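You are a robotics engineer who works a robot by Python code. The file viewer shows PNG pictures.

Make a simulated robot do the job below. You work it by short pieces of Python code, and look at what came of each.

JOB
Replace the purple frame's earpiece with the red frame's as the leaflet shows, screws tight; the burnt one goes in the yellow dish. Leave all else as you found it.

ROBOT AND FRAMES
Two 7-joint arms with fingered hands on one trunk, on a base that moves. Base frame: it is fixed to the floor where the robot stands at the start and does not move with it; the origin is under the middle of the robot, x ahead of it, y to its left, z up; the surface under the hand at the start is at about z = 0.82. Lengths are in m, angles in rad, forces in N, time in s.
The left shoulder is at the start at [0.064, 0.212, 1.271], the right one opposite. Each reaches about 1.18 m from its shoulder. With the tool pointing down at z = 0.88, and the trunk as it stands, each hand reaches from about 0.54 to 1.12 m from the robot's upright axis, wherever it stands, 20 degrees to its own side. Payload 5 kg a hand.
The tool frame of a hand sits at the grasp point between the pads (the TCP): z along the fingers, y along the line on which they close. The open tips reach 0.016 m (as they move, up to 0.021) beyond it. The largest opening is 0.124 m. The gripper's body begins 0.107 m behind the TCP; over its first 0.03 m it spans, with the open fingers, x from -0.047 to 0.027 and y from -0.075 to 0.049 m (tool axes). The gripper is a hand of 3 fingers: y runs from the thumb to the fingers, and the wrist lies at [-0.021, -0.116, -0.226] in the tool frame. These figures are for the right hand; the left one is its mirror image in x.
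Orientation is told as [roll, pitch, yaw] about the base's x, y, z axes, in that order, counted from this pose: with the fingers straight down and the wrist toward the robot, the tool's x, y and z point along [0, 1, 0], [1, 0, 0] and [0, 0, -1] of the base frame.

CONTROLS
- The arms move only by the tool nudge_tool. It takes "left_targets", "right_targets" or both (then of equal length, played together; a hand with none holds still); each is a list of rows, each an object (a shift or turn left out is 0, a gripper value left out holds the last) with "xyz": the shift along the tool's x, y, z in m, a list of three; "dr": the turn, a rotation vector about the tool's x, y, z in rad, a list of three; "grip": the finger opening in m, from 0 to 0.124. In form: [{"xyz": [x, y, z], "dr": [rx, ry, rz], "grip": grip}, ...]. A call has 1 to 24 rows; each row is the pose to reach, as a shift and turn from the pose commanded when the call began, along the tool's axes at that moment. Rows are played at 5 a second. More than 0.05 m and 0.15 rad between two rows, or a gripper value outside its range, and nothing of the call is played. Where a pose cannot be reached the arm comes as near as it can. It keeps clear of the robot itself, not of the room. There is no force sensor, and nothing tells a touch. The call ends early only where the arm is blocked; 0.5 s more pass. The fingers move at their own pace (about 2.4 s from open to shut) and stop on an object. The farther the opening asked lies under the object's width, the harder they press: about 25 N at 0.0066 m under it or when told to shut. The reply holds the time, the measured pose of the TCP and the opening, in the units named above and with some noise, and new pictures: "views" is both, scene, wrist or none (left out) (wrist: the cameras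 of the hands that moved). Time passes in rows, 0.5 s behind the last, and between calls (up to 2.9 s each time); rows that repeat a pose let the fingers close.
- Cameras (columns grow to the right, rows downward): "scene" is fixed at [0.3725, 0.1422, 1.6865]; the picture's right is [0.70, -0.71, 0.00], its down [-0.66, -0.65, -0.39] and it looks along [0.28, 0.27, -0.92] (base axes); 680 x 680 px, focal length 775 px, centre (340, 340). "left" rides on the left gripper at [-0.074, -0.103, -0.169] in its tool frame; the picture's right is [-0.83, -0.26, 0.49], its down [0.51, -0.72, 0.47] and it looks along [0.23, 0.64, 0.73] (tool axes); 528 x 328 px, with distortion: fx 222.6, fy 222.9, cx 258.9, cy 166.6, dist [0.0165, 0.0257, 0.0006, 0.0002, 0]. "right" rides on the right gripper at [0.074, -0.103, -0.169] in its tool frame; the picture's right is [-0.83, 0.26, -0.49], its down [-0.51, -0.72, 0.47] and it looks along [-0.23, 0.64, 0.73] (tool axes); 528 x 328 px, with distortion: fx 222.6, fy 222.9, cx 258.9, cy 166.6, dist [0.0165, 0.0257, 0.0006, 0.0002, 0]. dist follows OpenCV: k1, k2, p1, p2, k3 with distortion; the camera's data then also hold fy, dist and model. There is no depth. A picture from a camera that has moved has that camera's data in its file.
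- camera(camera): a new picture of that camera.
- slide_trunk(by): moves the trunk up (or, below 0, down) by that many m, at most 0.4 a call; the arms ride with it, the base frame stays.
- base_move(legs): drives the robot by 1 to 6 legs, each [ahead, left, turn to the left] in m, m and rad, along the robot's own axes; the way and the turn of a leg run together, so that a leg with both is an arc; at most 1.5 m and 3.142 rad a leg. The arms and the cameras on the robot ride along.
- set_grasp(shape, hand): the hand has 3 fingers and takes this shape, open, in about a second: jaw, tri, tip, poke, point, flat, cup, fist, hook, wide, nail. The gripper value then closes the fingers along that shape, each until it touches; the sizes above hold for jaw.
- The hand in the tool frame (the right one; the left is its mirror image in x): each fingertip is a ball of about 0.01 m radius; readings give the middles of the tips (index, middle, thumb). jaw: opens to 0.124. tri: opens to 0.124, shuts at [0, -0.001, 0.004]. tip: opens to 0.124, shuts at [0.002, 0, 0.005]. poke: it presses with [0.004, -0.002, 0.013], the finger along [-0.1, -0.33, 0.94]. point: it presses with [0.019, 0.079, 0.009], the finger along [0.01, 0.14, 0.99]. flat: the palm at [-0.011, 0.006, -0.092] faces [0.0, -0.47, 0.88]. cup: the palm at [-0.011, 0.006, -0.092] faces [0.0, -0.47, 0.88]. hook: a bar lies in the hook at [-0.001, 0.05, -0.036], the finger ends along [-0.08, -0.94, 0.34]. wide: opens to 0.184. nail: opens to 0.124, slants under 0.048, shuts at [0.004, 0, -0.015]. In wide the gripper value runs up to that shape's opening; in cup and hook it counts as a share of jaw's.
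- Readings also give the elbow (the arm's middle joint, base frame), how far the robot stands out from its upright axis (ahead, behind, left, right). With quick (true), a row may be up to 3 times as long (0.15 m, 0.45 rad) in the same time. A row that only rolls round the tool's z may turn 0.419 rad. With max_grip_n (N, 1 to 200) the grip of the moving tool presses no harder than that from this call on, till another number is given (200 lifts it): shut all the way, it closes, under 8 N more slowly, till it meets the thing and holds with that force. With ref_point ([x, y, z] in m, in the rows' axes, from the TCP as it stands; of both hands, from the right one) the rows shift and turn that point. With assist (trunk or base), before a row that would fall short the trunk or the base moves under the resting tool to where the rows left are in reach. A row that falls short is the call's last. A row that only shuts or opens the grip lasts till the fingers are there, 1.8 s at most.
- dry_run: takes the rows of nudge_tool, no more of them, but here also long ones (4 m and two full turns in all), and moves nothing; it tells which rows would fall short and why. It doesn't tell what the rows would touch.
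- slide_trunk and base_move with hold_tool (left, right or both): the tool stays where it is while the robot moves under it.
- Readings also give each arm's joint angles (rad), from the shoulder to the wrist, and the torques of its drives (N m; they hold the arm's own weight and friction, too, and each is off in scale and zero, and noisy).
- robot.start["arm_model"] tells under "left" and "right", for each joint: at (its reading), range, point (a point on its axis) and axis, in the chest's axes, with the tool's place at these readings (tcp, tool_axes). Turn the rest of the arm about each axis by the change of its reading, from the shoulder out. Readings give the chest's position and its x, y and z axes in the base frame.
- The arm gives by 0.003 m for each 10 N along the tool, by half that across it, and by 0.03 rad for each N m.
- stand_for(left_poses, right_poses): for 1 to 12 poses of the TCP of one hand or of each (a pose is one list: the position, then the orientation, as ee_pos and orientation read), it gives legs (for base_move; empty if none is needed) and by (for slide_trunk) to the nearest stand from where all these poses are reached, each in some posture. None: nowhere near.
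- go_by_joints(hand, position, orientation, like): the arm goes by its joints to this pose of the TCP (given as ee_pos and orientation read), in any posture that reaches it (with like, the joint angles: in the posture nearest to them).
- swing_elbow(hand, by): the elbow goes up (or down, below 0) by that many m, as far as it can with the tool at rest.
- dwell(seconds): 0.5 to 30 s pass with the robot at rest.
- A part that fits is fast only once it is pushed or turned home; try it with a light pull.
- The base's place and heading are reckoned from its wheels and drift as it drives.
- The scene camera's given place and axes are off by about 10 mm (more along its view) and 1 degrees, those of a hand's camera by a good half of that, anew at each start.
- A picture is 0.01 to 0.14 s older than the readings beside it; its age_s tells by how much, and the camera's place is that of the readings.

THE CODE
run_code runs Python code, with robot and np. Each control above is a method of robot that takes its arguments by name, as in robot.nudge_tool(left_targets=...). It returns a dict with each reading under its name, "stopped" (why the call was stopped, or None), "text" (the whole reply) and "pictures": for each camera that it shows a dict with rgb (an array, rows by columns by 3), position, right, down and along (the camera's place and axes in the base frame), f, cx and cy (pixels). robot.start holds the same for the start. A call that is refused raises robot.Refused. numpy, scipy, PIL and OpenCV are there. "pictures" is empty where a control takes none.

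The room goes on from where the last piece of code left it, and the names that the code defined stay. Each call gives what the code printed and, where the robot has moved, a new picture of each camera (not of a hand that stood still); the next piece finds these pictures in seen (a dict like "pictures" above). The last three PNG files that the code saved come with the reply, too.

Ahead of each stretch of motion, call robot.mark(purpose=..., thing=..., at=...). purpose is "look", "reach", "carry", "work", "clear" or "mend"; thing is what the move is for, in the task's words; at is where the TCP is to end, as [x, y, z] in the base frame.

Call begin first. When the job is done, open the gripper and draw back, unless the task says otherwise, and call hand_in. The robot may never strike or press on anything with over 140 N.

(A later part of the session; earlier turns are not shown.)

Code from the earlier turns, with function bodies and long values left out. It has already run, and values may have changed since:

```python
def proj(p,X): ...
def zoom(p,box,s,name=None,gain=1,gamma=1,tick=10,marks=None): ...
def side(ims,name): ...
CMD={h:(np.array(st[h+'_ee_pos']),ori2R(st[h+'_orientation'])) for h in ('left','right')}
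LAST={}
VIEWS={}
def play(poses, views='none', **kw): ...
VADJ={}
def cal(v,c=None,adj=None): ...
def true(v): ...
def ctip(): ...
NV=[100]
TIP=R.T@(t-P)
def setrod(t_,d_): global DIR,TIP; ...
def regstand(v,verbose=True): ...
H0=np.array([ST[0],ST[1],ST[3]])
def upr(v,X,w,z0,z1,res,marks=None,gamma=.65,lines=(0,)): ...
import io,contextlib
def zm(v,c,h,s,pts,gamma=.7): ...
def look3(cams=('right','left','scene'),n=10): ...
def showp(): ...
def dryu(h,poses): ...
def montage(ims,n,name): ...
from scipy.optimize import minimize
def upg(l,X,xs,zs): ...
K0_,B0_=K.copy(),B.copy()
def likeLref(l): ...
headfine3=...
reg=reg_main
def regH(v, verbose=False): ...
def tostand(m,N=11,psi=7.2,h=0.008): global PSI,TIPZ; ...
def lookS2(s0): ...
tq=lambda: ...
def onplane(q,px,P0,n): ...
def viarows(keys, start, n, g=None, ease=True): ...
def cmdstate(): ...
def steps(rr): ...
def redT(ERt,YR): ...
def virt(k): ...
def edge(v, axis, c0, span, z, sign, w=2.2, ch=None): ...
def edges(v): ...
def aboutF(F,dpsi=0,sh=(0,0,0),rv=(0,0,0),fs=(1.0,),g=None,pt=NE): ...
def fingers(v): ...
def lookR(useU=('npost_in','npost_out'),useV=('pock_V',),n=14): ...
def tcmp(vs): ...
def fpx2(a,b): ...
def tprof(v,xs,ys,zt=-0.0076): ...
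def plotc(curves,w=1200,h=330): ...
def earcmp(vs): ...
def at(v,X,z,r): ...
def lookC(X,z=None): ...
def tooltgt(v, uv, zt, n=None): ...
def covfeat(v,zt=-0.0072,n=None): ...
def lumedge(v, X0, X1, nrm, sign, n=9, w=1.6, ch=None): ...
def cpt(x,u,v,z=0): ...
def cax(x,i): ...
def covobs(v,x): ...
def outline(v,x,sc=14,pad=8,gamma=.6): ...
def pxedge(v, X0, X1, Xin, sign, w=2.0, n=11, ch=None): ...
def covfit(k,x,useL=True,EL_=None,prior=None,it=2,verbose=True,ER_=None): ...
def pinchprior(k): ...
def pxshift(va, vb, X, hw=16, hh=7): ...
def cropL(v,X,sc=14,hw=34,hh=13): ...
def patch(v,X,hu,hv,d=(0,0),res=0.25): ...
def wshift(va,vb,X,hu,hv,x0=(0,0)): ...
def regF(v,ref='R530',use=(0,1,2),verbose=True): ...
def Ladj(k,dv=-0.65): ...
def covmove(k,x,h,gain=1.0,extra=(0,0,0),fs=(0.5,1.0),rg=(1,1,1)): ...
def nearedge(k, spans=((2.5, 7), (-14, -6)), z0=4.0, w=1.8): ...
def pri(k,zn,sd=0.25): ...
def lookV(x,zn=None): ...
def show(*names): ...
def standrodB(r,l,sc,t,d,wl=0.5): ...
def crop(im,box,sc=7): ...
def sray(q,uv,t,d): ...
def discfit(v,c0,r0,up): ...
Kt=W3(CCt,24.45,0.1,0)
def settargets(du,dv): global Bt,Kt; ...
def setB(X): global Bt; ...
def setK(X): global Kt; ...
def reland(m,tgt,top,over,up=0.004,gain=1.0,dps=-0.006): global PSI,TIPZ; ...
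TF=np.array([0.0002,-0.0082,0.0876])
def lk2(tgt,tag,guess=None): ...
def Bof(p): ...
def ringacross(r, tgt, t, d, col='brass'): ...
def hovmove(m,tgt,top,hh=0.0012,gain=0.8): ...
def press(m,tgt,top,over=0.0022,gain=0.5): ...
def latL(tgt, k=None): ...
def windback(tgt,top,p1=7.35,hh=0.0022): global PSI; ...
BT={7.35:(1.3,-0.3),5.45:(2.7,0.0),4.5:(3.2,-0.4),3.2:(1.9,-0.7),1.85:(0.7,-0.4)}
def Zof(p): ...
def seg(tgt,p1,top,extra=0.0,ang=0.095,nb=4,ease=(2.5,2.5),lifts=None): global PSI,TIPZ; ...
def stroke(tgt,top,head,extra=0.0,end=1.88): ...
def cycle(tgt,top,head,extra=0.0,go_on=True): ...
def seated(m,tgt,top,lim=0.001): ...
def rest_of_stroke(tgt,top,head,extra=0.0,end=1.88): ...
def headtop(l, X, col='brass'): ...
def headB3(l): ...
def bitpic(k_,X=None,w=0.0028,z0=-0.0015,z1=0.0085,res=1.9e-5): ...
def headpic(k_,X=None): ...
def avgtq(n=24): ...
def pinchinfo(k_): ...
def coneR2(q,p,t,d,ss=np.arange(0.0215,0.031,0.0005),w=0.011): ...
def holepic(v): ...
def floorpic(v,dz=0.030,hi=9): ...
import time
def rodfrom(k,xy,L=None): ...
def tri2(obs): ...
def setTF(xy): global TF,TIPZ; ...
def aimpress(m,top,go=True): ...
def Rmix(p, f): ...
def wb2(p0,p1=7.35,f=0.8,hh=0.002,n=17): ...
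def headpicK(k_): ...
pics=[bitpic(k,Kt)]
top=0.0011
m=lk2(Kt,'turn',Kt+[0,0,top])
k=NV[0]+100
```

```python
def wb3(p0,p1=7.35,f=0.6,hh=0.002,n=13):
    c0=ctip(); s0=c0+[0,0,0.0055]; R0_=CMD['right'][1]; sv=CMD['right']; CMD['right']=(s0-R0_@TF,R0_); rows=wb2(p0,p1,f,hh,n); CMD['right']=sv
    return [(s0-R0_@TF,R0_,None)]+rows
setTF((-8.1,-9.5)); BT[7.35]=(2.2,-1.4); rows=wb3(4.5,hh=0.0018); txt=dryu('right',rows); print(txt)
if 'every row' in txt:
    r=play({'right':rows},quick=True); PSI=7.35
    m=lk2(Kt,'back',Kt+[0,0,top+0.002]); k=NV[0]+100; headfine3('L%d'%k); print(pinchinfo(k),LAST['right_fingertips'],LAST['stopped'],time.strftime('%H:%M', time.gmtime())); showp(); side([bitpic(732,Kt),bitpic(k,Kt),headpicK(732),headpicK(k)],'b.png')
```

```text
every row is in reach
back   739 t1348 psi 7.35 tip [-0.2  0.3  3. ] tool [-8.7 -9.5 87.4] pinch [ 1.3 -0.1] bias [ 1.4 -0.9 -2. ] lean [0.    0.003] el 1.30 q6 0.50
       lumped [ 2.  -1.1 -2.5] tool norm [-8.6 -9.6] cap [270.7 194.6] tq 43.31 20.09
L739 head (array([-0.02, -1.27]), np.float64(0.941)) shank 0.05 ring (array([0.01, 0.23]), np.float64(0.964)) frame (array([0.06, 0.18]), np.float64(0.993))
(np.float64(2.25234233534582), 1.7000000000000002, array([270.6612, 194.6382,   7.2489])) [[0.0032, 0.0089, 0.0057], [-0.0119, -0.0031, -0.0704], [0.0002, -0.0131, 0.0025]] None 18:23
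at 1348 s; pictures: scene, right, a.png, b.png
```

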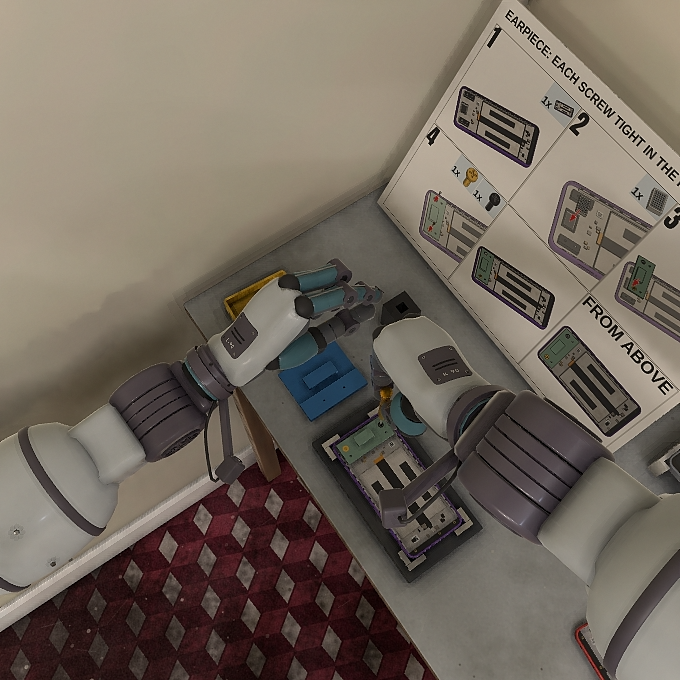

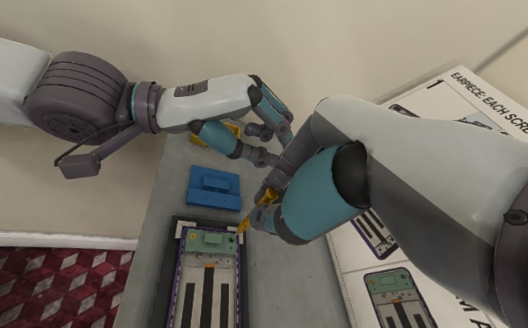

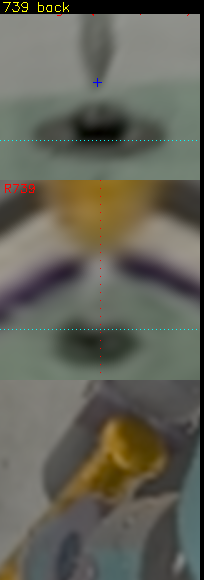

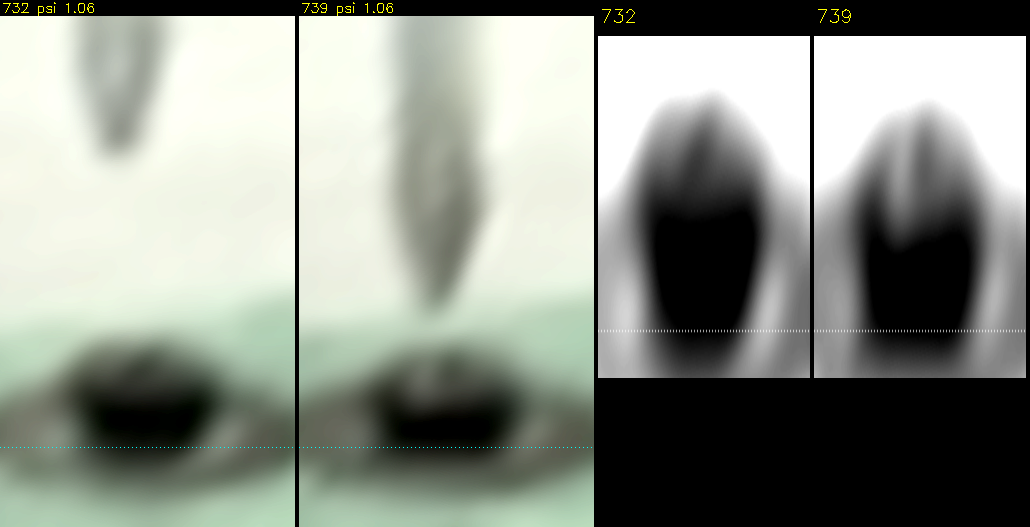

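```python
setTF((-8.4,-9.6)); top=0.001; BT[7.35]=(2.0,-1.2); BT[5.45]=(3.4,-0.6)
m=press(m,Kt,top,over=0.0027,gain=0.0); k=NV[0]+100; headfine3('L%d'%k); pics=[bitpic(k,Kt)]
for p1 in(6.4,5.45):
    if not seated(m,Kt,top,0.0008): print('stop'); break
    seg(Kt,p1,top,extra=0.0002,ang=0.08); m=lk2(Kt,'turn',Kt+[0,0,top]); k=NV[0]+100; headfine3('L%d'%k); pics.append(bitpic(k,Kt)); print(LAST['right_fingertips'],LAST['right_joint torques'],np.round(pinchinfo(k)[0],1))
showp(); side(pics,'b.png')
```

```text
press  740 t1349 psi 7.35 tip [-0.2  0.1  1.2] tool [-9.5 -9.4 87.7] pinch [1.4 0.3] bias [ 0.7 -0.7  1.2] lean [ 0.007 -0.003] el 1.29 q6 0.50
       lumped [ 1.7 -1.   0.4] tool norm [-9.3 -9.7] cap [270.5 194.1] tq 39.06 16.59
L740 head (array([-0.08, -1.53]), np.float64(0.897)) shank 0.06 ring (array([-0.13,  0.13]), np.float64(0.959)) frame (array([-0.02,  0.08]), np.float64(0.992))
turn   741 t1352 psi 6.40 tip [0.6 0.  1. ] tool [-10.2  -9.4  88.3] pinch [0.1 3. ] bias [2.8 0.7 1.7] lean [-0.03   0.001] el 1.22 q6 1.40
       lumped [ 3.3 -0.9  0.3] tool norm [-9.7 -9.9] cap [271.4 193.3] tq 37.25 16.4
L741 head (array([-0.03, -1.45]), np.float64(0.92)) shank 0.05 ring (array([-0.12,  0.15]), np.float64(0.937)) frame (array([-0.02,  0.1 ]), np.float64(0.994))
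[[0.0032, 0.0089, 0.0057], [-0.0119, -0.0031, -0.0704], [0.0002, -0.0131, 0.0025]] [37.25, -0.7, 16.4, -0.61, -0.47, 0.24, 0.29] 2.4
turn   742 t1355 psi 5.45 tip [0.3 0.3 1.2] tool [ -8.9 -11.   87.5] pinch [ 2.2 -1.5] bias [ 5.  -1.   1.5] lean [-0.003 -0.009] el 1.20 q6 2.01
       lumped [ 3.7 -0.3  0.8] tool norm [ -8.8 -11.1] cap [271.2 193. ] tq 35.03 16.26
L742 head (array([ 0.04, -1.56]), np.float64(0.934)) shank 0.1 ring (array([-0.15,  0.12]), np.float64(0.92)) frame (array([0.03, 0.12]), np.float64(0.994))
[[0.0032, 0.0089, 0.0057], [-0.0119, -0.0031, -0.0704], [0.0002, -0.0131, 0.0025]] [35.03, -2.27, 16.26, 0.2, -0.3, 0.94, 0.11] 2.6
at 1355 s; pictures: scene, right, a.png, b.png
```

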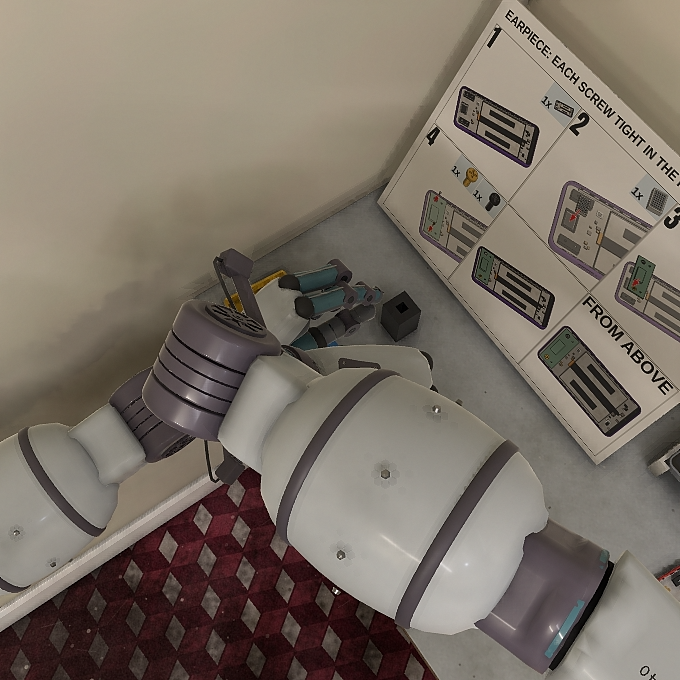

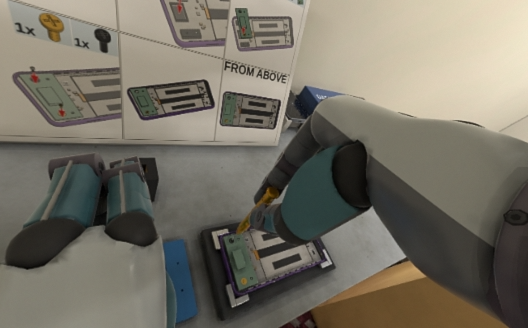

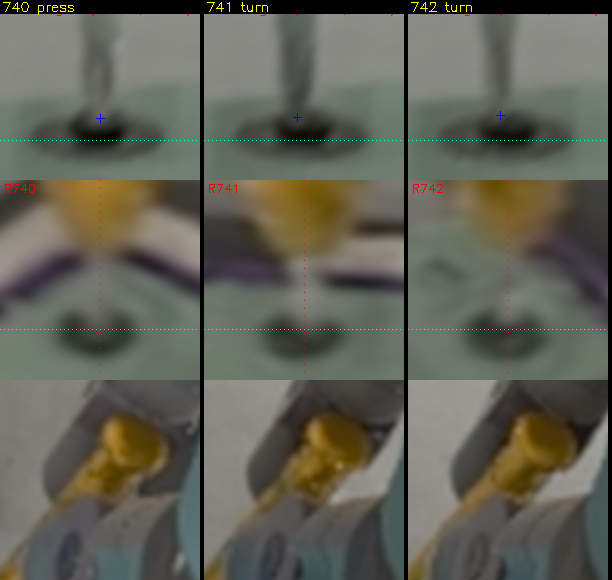

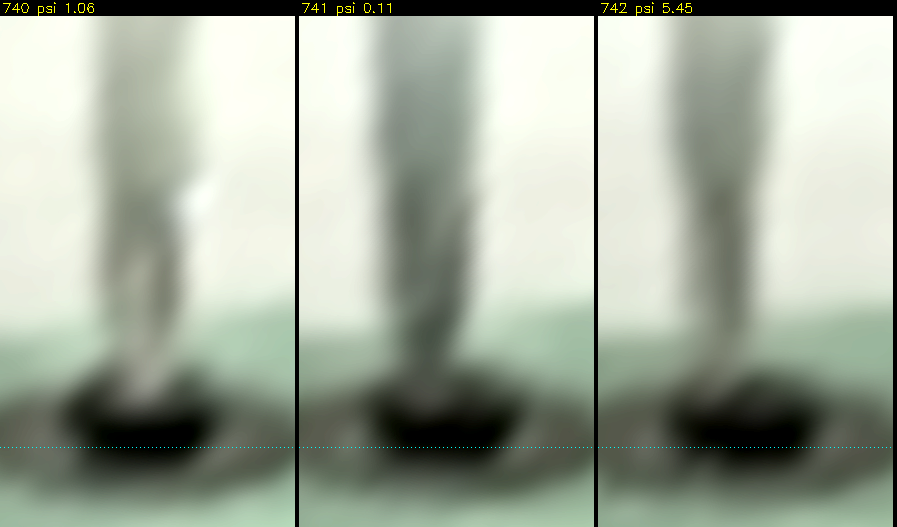

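```python
BT[5.45]=(3.6,-0.4); BT[4.5]=(4.2,-1.7)
seg(Kt,4.6,top,extra=0.0005,ang=0.08); m=lk2(Kt,'turn',Kt+[0,0,top]); k=NV[0]+100; headfine3('L%d'%k); print(LAST['right_fingertips'],LAST['right_joint torques'],pinchinfo(k))
showp(); side([bitpic(738,Kt),bitpic(k-1,Kt),bitpic(k,Kt)],'b.png')
```

```text
turn   743 t1358 psi 4.60 tip [ 0.6 -0.1  1. ] tool [-8.3 -9.5 87.1] pinch [ 2.1 -0.9] bias [ 4.7 -1.5  1.2] lean [-0.006 -0.012] el 1.27 q6 2.02
       lumped [ 4.7 -1.6  1.2] tool norm [-8.3 -9.5] cap [271.3 193.2] tq 37.13 12.17
L743 head (array([-0.01, -1.67]), np.float64(0.919)) shank -0.16 ring (array([-0.16, -0.03]), np.float64(0.948)) frame (array([0.04, 0.03]), np.float64(0.994))
[[0.0032, 0.0089, 0.0057], [-0.0119, -0.0031, -0.0704], [-0.0002, -0.012, 0.0023]] [37.13, 4.59, 12.17, -4.39, 0.11, 0.48, 0.09] (np.float64(2.3946476471829627), 1.5, array([271.3263, 193.217 ,   6.9602]))
at 1359 s; pictures: scene, right, a.png, b.png
```

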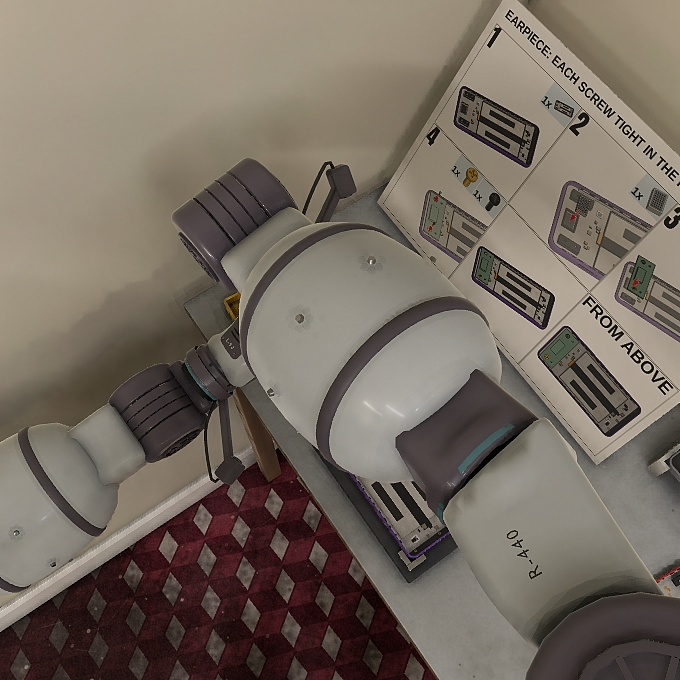

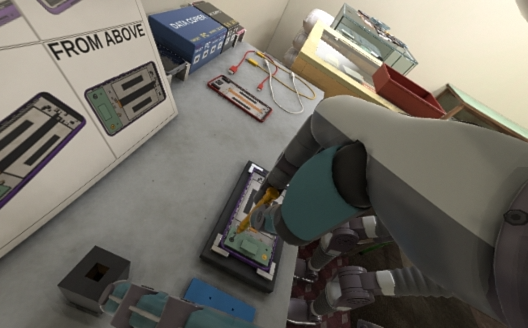

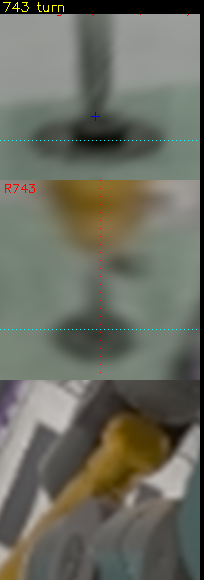

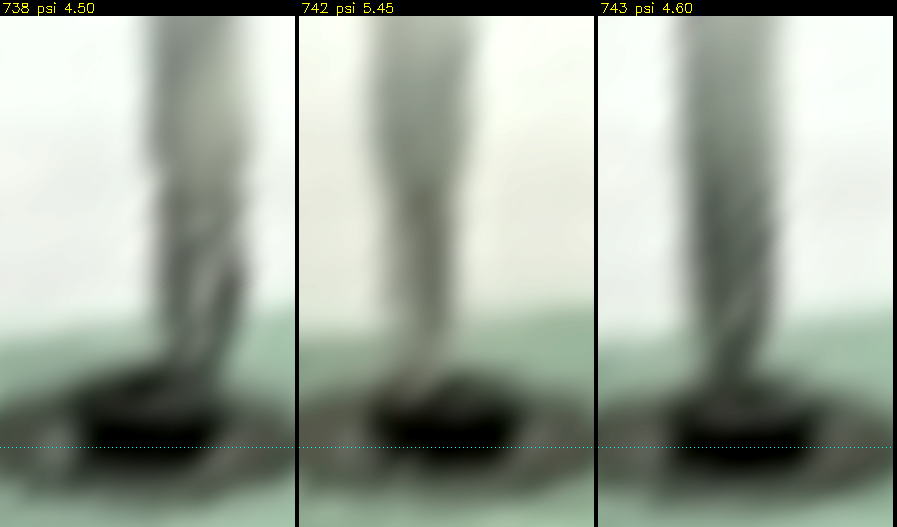

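```python
setTF((-8.7,-9.7)); rows=wb3(4.6,hh=0.0018); txt=dryu('right',rows); print(txt)
if 'every row' in txt:
    r=play({'right':rows},quick=True); PSI=7.35
    m=lk2(Kt,'back',Kt+[0,0,top+0.002]); k=NV[0]+100; headfine3('L%d'%k); print(pinchinfo(k),LAST['right_fingertips'],LAST['stopped'],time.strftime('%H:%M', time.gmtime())); showp(); side([bitpic(739,Kt),bitpic(k,Kt),headpicK(732),headpicK(739),headpicK(k)],'b.png')
```

```text
every row is in reach
back   744 t1362 psi 7.35 tip [0.1 6.5 3. ] tool [-6.1 -4.6 88.3] pinch [ 2.5 -0. ] bias [ 1.9 -0.5 -2.1] lean [0.012 0.066] el 1.31 q6 0.47
       lumped [ 2.1  5.3 -2.4] tool norm [-5.7 -5.1] cap [269.9 195.1] tq 43.71 19.1
L744 head (array([-0.11, -1.34]), np.float64(0.944)) shank -0.01 ring (array([-0.08,  0.16]), np.float64(0.976)) frame (array([-0.05,  0.12]), np.float64(0.991))
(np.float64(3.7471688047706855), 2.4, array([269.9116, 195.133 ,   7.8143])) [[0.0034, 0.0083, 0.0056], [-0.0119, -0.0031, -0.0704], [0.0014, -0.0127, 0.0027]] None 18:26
at 1362 s; pictures: scene, right, a.png, b.png
```

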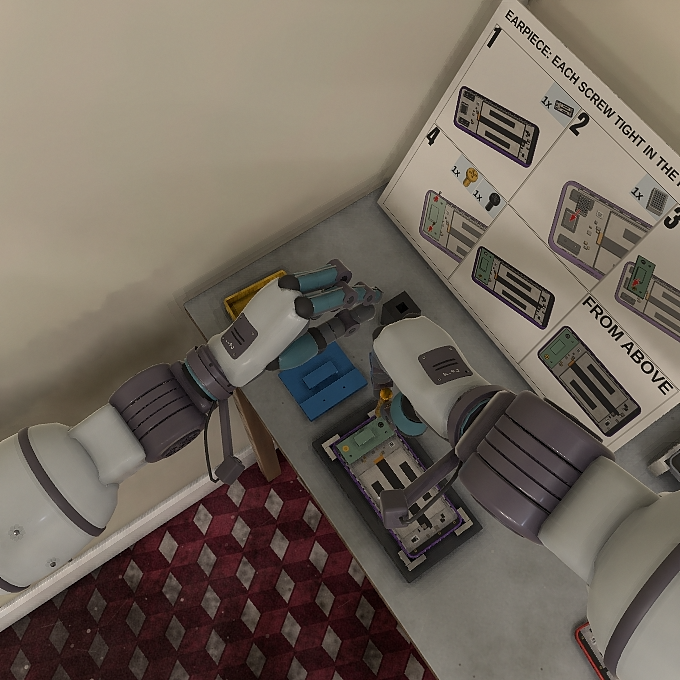

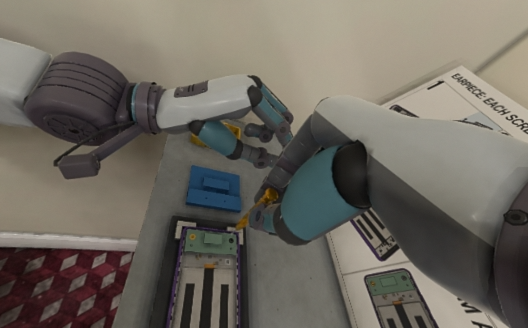

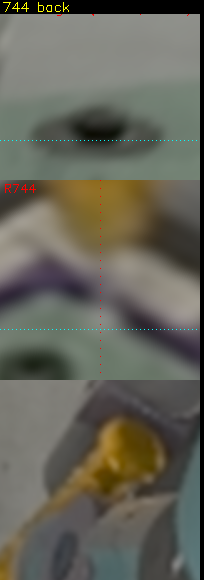

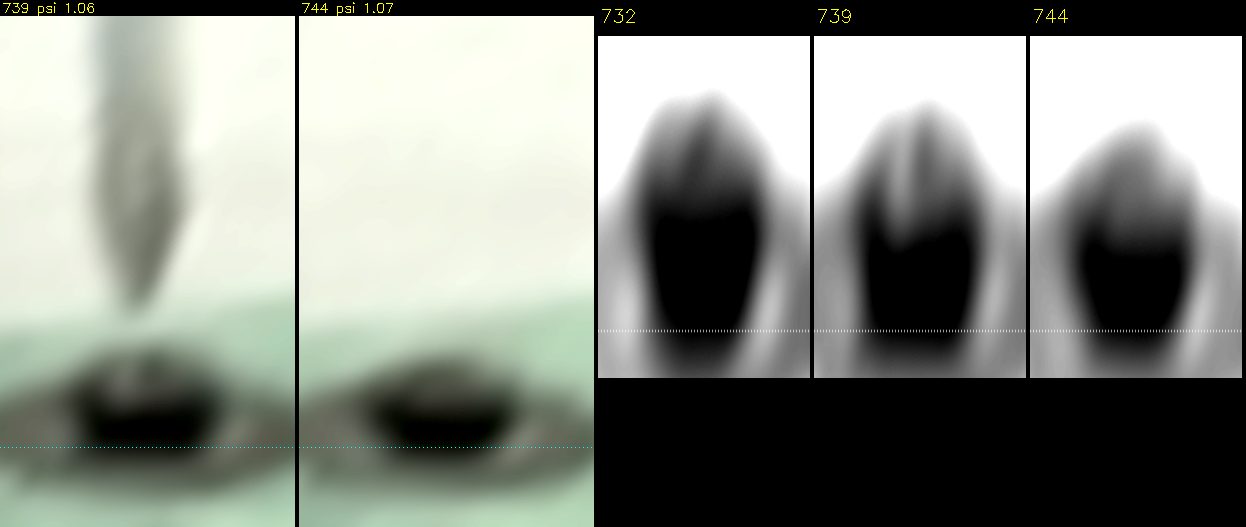

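```python
k=look3(('left',),24); l='L%d'%k; likeLref(l); headfine3(l)
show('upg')
def relhead(a,b):
    def fs(xs,zs):
        A=upg(a,Kt,xs,zs); A=A-A.mean(); A/=np.linalg.norm(A)
        def f(s): B_=upg(b,Kt,xs+s[0]*1e-3,zs+s[1]*1e-3); B_=B_-B_.mean(); return -(A*B_).sum()/np.linalg.norm(B_)
        return minimize(f,(0,0),method='Nelder-Mead',options=dict(initial_simplex=np.array([[0,0],[.15,0],[0,.15]]),xatol=.003,fatol=1e-7)).x[1]
    h=fs(np.arange(-0.002,0.0021,1e-4),np.arange(0.0007,0.0023,1e-4)); r_=fs(np.r_[np.arange(-0.0048,-0.0022,1e-4),np.arange(0.0023,0.0049,1e-4)],np.arange(-0.0016,0.003,1e-4)); f_=fs(np.arange(-0.016,-0.005,1e-4),np.arange(-0.004,0.003,1e-4)); lo=fs(np.arange(-0.003,0.003,1e-4),np.arange(-0.002,-0.0003,1e-4))
    print(a,b,'head %.2f ring %.2f frame %.2f low %.2f -> %.2f'%(h,r_,f_,lo,h-(r_+f_+lo)/3))
for a,b in(('L720','L732'),('L731','L732'),('L732','L739'),('L739','L744'),('L739',l),('L744',l),('L732',l)): relhead(a,b)
side([headpicK(j) for j in(732,739,744,k)]+[bitpic(k,Kt)],'b.png'); print(pinchinfo(744))
```

```text
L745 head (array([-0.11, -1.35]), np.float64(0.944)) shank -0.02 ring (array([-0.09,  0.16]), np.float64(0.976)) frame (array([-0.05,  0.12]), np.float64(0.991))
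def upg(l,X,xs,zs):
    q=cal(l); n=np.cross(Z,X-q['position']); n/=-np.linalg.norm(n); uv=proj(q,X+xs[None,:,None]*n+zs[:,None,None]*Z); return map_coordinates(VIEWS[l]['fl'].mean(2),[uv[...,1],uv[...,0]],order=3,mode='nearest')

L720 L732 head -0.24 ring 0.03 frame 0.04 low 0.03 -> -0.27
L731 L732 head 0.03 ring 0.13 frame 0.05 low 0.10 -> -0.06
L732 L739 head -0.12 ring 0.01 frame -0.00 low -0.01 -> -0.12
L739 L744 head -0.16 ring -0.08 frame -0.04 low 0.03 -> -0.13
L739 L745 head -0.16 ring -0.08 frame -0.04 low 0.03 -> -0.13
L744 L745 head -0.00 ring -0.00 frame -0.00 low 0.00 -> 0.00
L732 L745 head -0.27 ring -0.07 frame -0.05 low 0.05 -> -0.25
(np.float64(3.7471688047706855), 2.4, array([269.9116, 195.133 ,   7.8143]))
at 1362 s; pictures: b.png
```

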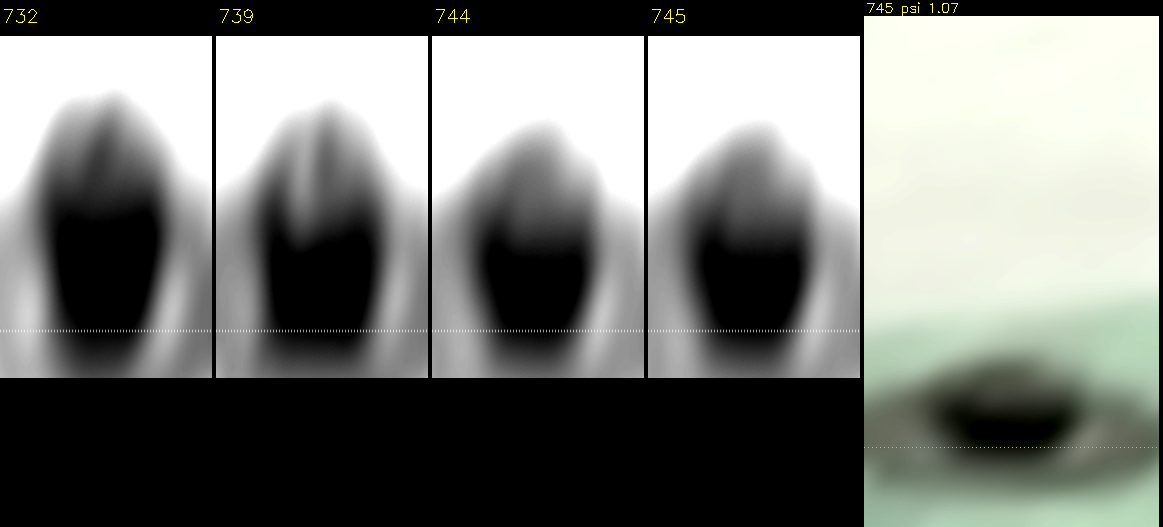

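```python
ims=[]
for v,X in(('L237',K0_),('L248',K0_),('L662',Kt),('L678',Kt),('L699',Kt),('L745',Kt)):
    q=cal(v); dv=X-q['position']; print(v,np.round(q['position'],4),'elev %.3f dist %.3f'%(np.arctan2(-dv[2],np.hypot(*dv[:2])),np.linalg.norm(dv)))
    im=upr(v,X,0.005,-0.003,0.0045,2.2e-5,None,lines=(),gamma=1.0).astype(np.float32); g=im.mean(2); lo,hi=np.percentile(g,0.5),np.percentile(g,99); ims.append(np.ascontiguousarray((np.clip((im-lo)/(hi-lo),0,1)*255).astype(np.uint8)))
montage(ims,3,'a.png')
```

```text
L237 [0.4185 0.361  0.8906] elev 0.266 dist 0.186
L248 [0.4189 0.3613 0.8906] elev 0.266 dist 0.186
L662 [0.4195 0.3621 0.8902] elev 0.264 dist 0.186
L678 [0.4196 0.362  0.8903] elev 0.265 dist 0.186
L699 [0.4521 0.3553 0.8947] elev 0.346 dist 0.157
L745 [0.4518 0.3557 0.8944] elev 0.343 dist 0.157
at 1362 s; pictures: a.png
```

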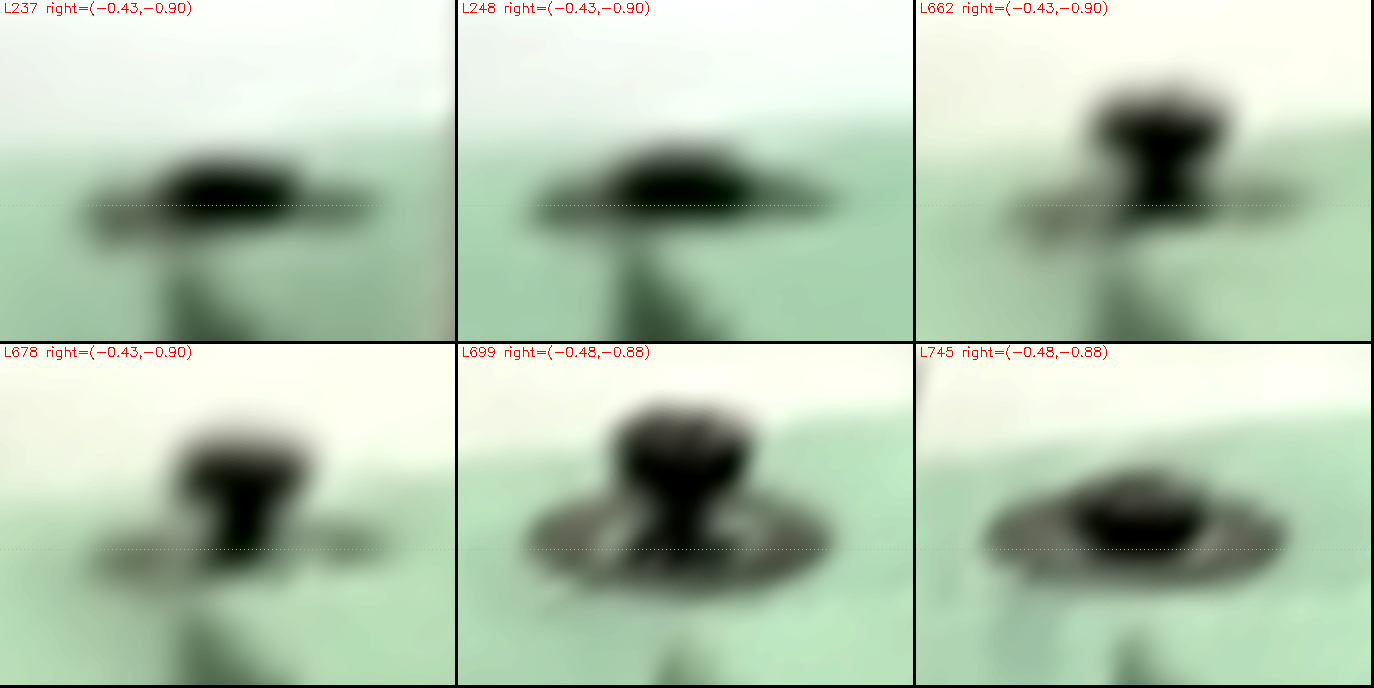

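```python
robot.mark(purpose='mend',thing='screwdriver',at=[float(x) for x in H0+[0,0,0.09]])
tt=np.array([-0.0058,-0.0052,0.0875]); GP=np.array([0.0032,-0.0005,0.004]); dd=tt-GP; dd/=np.linalg.norm(dd)
tostand((m[0],m[1],tt,dd),N=12); t,d,xy=lookS2(0.022); k=NV[0]+100; tt,dt=rodfrom(k,xy); print(LAST['right_fingertips'],LAST['stopped'],pinchinfo(k))
P,R=true('R%d'%k); t,d=P+R@tt,R@dt; X=np.array([t-s*d for s in(0,.01,.0223,.039,.05,.06,0.08,0.1106)])
side([zm('R%d'%k,np.round(proj(cal('R%d'%k),t-0.03*d)),30,9,proj(cal('R%d'%k),X),gamma=.6),zm('L%d'%k,np.round(proj(cal('L%d'%k),t-0.045*d)),50,6,proj(cal('L%d'%k),X),gamma=.7)],'b.png')
```

```text
hands 0.046 room R [0.11  0.323 0.116] L [0.048 0.588 0.033] err 0.000 0.000 end R [ 2.12  0.04 -1.92  1.36 -1.63  0.58 -2.59  1.31] L [-0.01  0.6   0.14  2.03  0.41  0.25  0.42  0.9 ]
R746 23 [-0.44 -0.1 ] 746 depth 8 model [-1.6  0.3] | rim R,L [-0.89  0.91] ->  [-0.2  0.9] | ledge R,L [-1.04  1.2 ] -> [0.  1.2]
  cap [270.1 194.9   7.2] true-cmd [ 0.4  0.2 -2.4] lean [-0.004 -0.001] shaft -0.02
tool tip [-6.4 -4.  86.8] pinch [ 2.7 -0.7  4. ] dir [-0.11  -0.039  0.993] lean [0.009 0.01 ] tip-hole [-0.3  0.8  9. ]
[[0.0034, 0.0083, 0.0056], [-0.0119, -0.0031, -0.0704], [0.0014, -0.0127, 0.0027]] None (np.float64(3.631997395971657), 2.4, array([270.1135, 194.9492,   7.2421]))
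at 1365 s; pictures: scene, right, left, a.png, b.png
```

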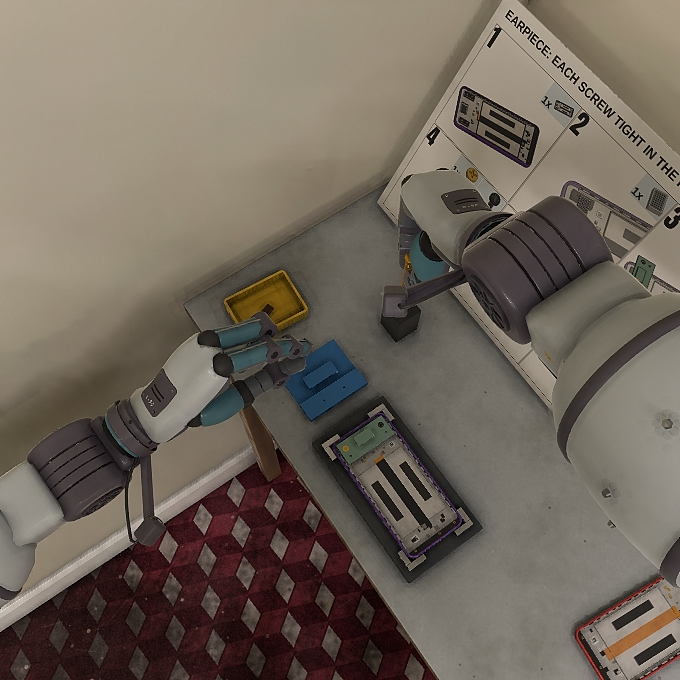

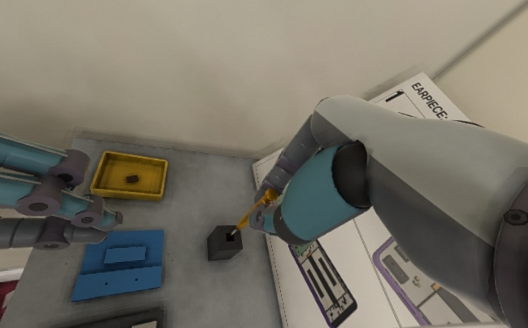

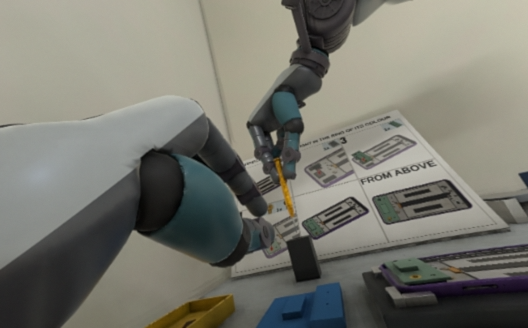

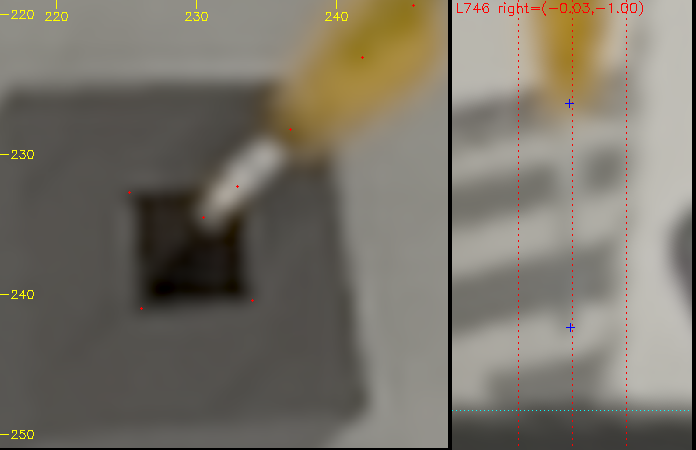

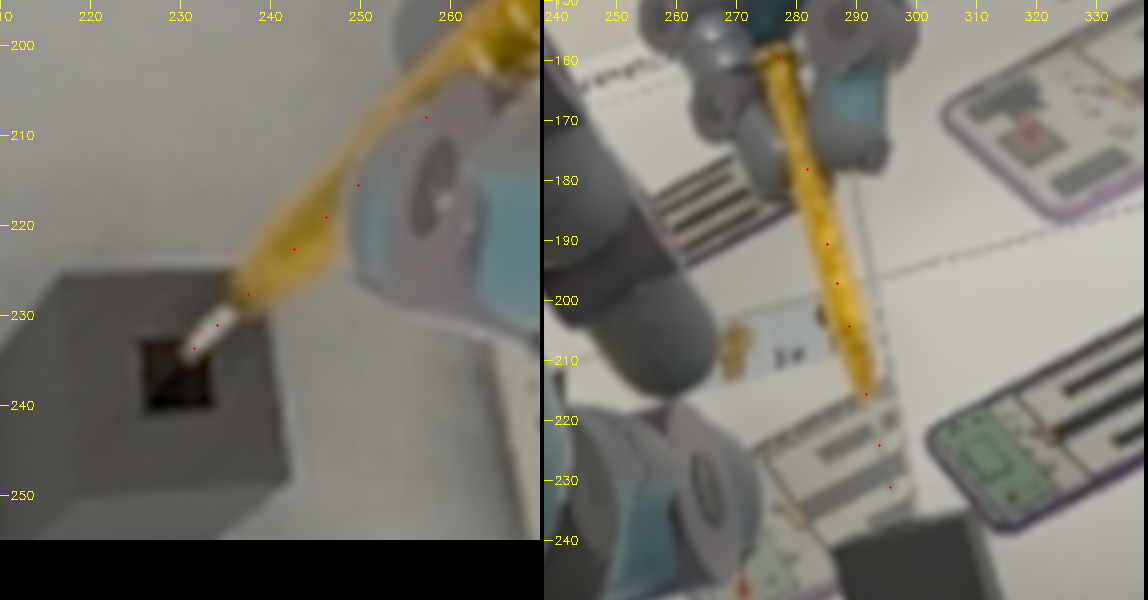

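```python
tt=np.array([-0.0061,-0.0046,0.0872]); setrod(tt,tt-np.array([0.003,-0.0006,0.004])); TIPZ=TIP.copy(); GP=np.array([0.003,-0.0006,0.004])
P0,R0_=CMD['right']; sh=np.array([0.0003,-0.0008,0])
play({'right':[(P0+sh*f+[0,0,-z*1e-3],R0_,None) for f,z in((0.7,2),(1,7),(1,15),(1,24),(1,31),(1,34))]}); t,d,xy=lookS2(0.030); k=NV[0]+100; rodfrom(k,xy); print(LAST['right_ee_pos'],np.round(CMD['right'][0],4),tq())
```

```text
R747 14 [-0.05 -0.62] 747 depth -22 model [ 0.3 -1. ] | rim R,L [ 4.27 -3.35] ->  [ 2.6 -3.4] | ledge R,L [ 5.23 -4.04] -> [ 3.2 -4.2]
  cap [271.2 193.    6.6] true-cmd [ 1.1 -0.7  0.8] lean [0.005 0.007] shaft 0.17
tool tip [-10.1  -5.3  86.8] pinch [ 1.9 -0.2  4. ] dir [-0.143 -0.062  0.988] lean [ 0.024 -0.026] tip-hole [  3.1  -4.  -22.3]
[0.6955, 0.3529, 0.9403] [0.6942 0.355  0.9368] [43.6, 2.53, 15.67, -3.86, 0.24, -0.16, 0.32]
at 1367 s; pictures: scene, right, a.png
```

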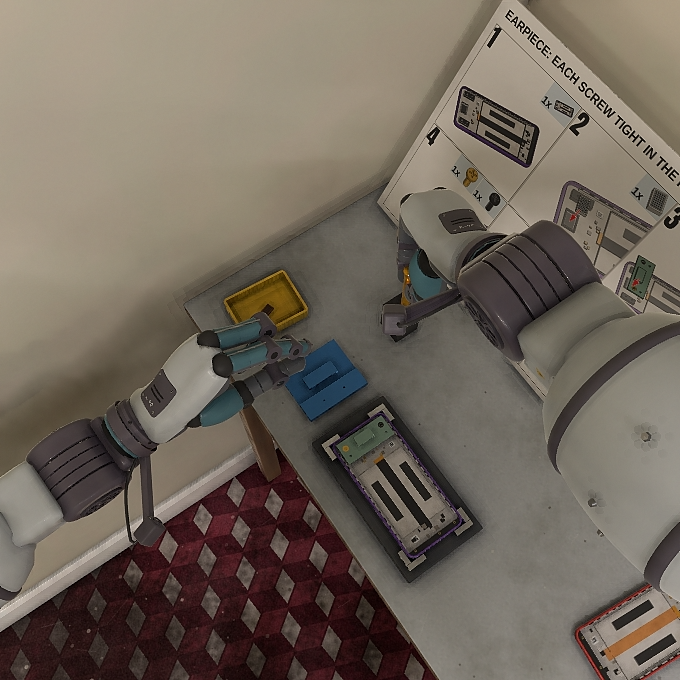

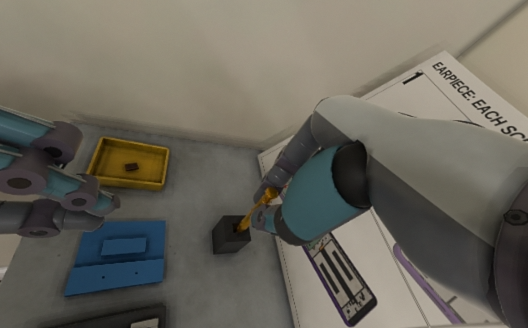

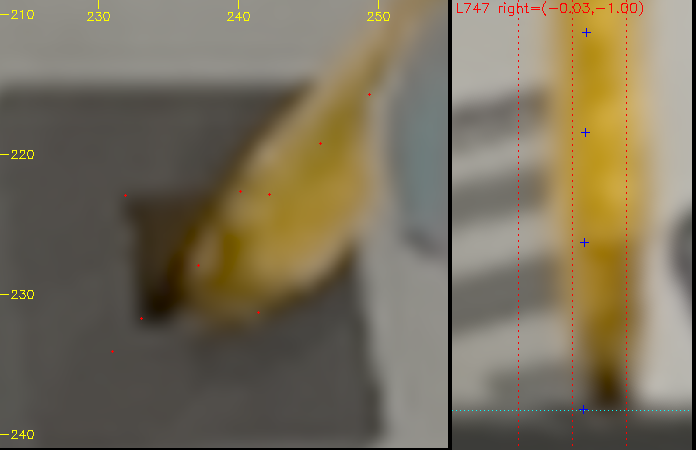

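```python
tt=np.array([-0.0097,-0.0053,0.087]); setrod(tt,tt-np.array([0.0022,-0.0004,0.004])); TIPZ=TIP.copy(); GP=np.array([0.0022,-0.0004,0.004])
P0,R0_=CMD['right']; sh=np.array([-0.0026,0.0034,0])
play({'right':[(P0+sh*f+[0,0,z*1e-3],R0_,None) for f,z in((0.1,3),(0.5,4.5),(1,4),(1,1.5),(1,-1))]}); t,d,xy=lookS2(0.030); k=NV[0]+100; tt2,dt2=rodfrom(k,xy); print(LAST['right_ee_pos'],np.round(CMD['right'][0],4),tq(),LAST['right_fingertips'],pinchinfo(k))
```

```text
R748 5 [-0.62 -0.18] 748 depth -26 model [-0.5 -0.3] | rim R,L [-1.35  0.14] ->  [-2.3  0.2] | ledge R,L [-0.67 -0.92] -> [-2.8 -0.9]
  cap [269.8 194.6   7.3] true-cmd [ 0.6 -0.6 -1.9] lean [ 0.023 -0.024] shaft -2.38
tool tip [-8.2 -7.  86.8] pinch [1.8 0.8 4. ] dir [-0.119 -0.093  0.989] lean [-0.016 -0.037] tip-hole [ -2.7  -0.8 -25.9]
[0.6931, 0.3574, 0.9353] [0.6916 0.3584 0.9358] [45.48, 1.98, 17.59, -4.0, 0.24, -0.78, 0.28] [[0.0035, 0.0089, 0.005], [-0.0119, -0.0031, -0.0704], [-0.0007, -0.0133, 0.0027]] (np.float64(3.2354179446577187), 1.4, array([269.799 , 194.5536,   7.3374]))
at 1368 s; pictures: scene, right, a.png
```

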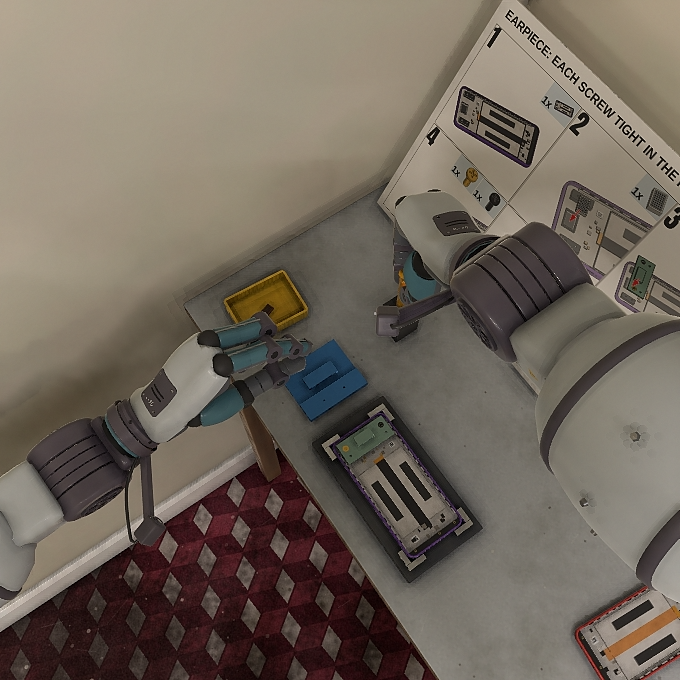

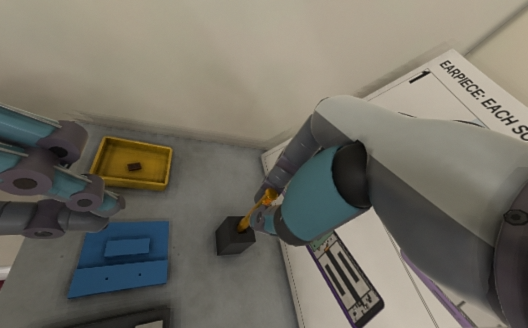

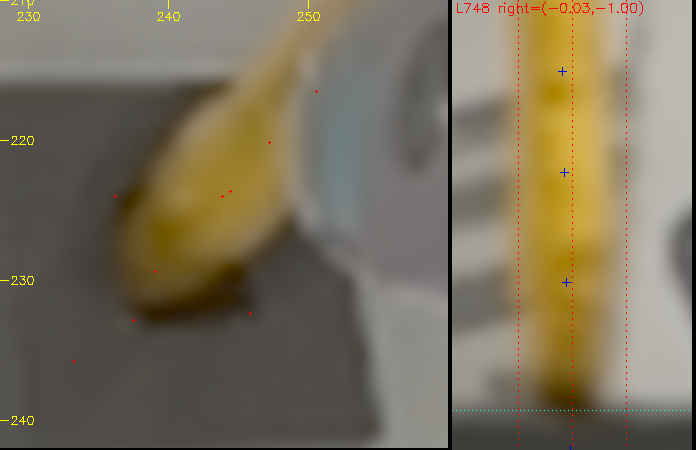

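```python
P0,R0_=CMD['right']; sh=np.array([0.0011,0.0008,0])
play({'right':[(P0+sh*f+[0,0,-z*1e-3],R0_,None) for f,z in((0.8,0),(1,1),(1,3),(1,5),(1,6))]}); t,d,xy=lookS2(0.034); k=NV[0]+100; tt2,dt2=rodfrom(k,xy); print(LAST['right_ee_pos'], np.round(CMD['right'][0],4), tq(), LAST['right_fingertips'])
```

```text
R749 7 [0.12 0.02] 749 depth -30 model [1.4 1.6] | rim R,L [-3.23  1.9 ] ->  [-2.9  2. ] | ledge R,L [-1.97  0.27] -> [-3.1  0.3]
  cap [268.5 191.    7.9] true-cmd [1.4 0.3 0.2] lean [ 0.023 -0.021] shaft -1.9
tool tip [-6.9 -9.  86.8] pinch [ 4.8 -0.2  4. ] dir [-0.14  -0.106  0.985] lean [-0.007 -0.058] tip-hole [ -3.1   0.2 -29.7]
[0.6925, 0.357, 0.9323] [0.6927 0.3592 0.9298] [41.96, 2.31, 14.11, -1.25, 0.04, 0.09, -0.04] [[0.0037, 0.0094, 0.0056], [-0.0119, -0.0031, -0.0704], [0.0025, -0.0107, 0.0028]]
at 1370 s; pictures: scene, a.png
```

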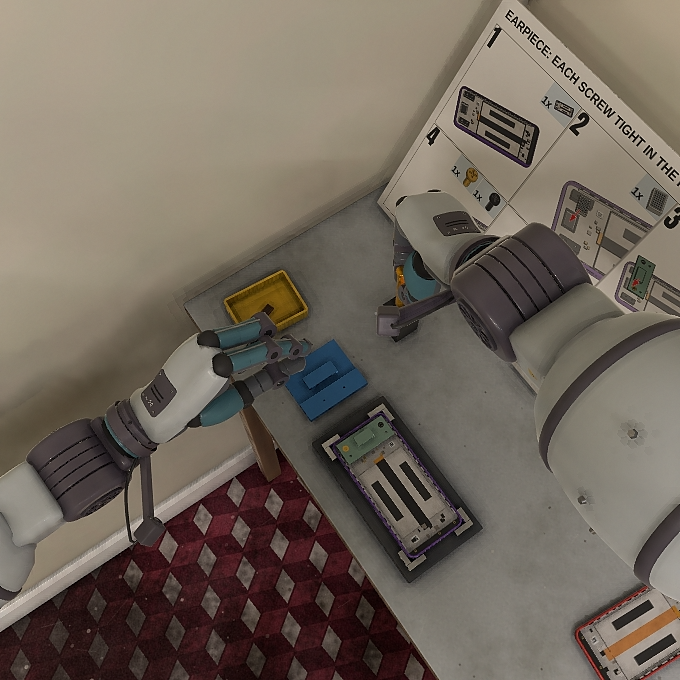

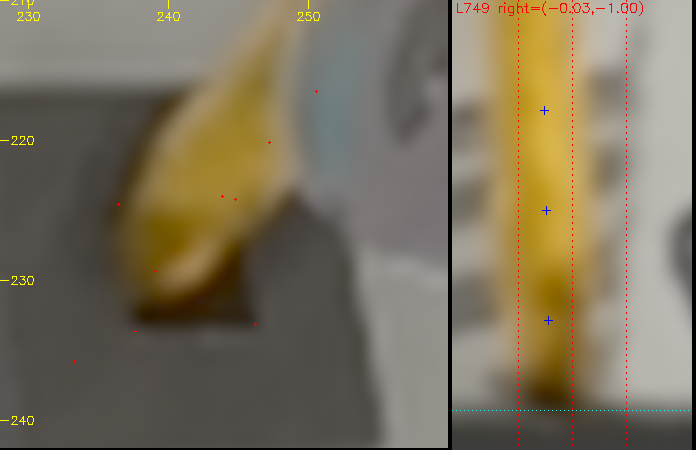

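```python
P0,R0_=CMD['right']
play({'right':[(P0+[0,0,0.002],R0_,0.0),(P0+[0,0,0.002],R0_,0.024),(P0+[0,0,0.002],R0_,0.024)]},max_grip_n=5); print(LAST['right_fingertips'],LAST['right_finger_gap'],tq())
k=look3(n=8); r_,l_,s_='R%d'%k,'L%d'%k,'S%d'%k; VADJ[l_]=VADJ['L749'].copy(); VADJ[s_]=np.zeros(6)
with contextlib.redirect_stdout(io.StringIO()): reg(r_); regH(r_); regstand(l_)
print(VADJ[r_]*1e3)
side([zoom(VIEWS[r_],(220,170,290,240),7,gamma=.7,tick=10),zoom(VIEWS[l_],(255,165,325,245),6,gamma=.7,tick=10),zoom(VIEWS[s_],(370,255,430,325),7,gamma=.7,tick=10)],'b.png')
```

```text
[[0.0016, 0.0219, 0.0054], [-0.0125, -0.005, -0.0581], [-0.0001, -0.0229, 0.0027]] 0.0261 [46.67, 2.04, 17.99, -4.53, -0.11, -1.1, 0.35]
[-0.6432  2.0112 -2.7209  0.0588  0.026   0.2072]
at 1371 s; pictures: scene, right, b.png
```

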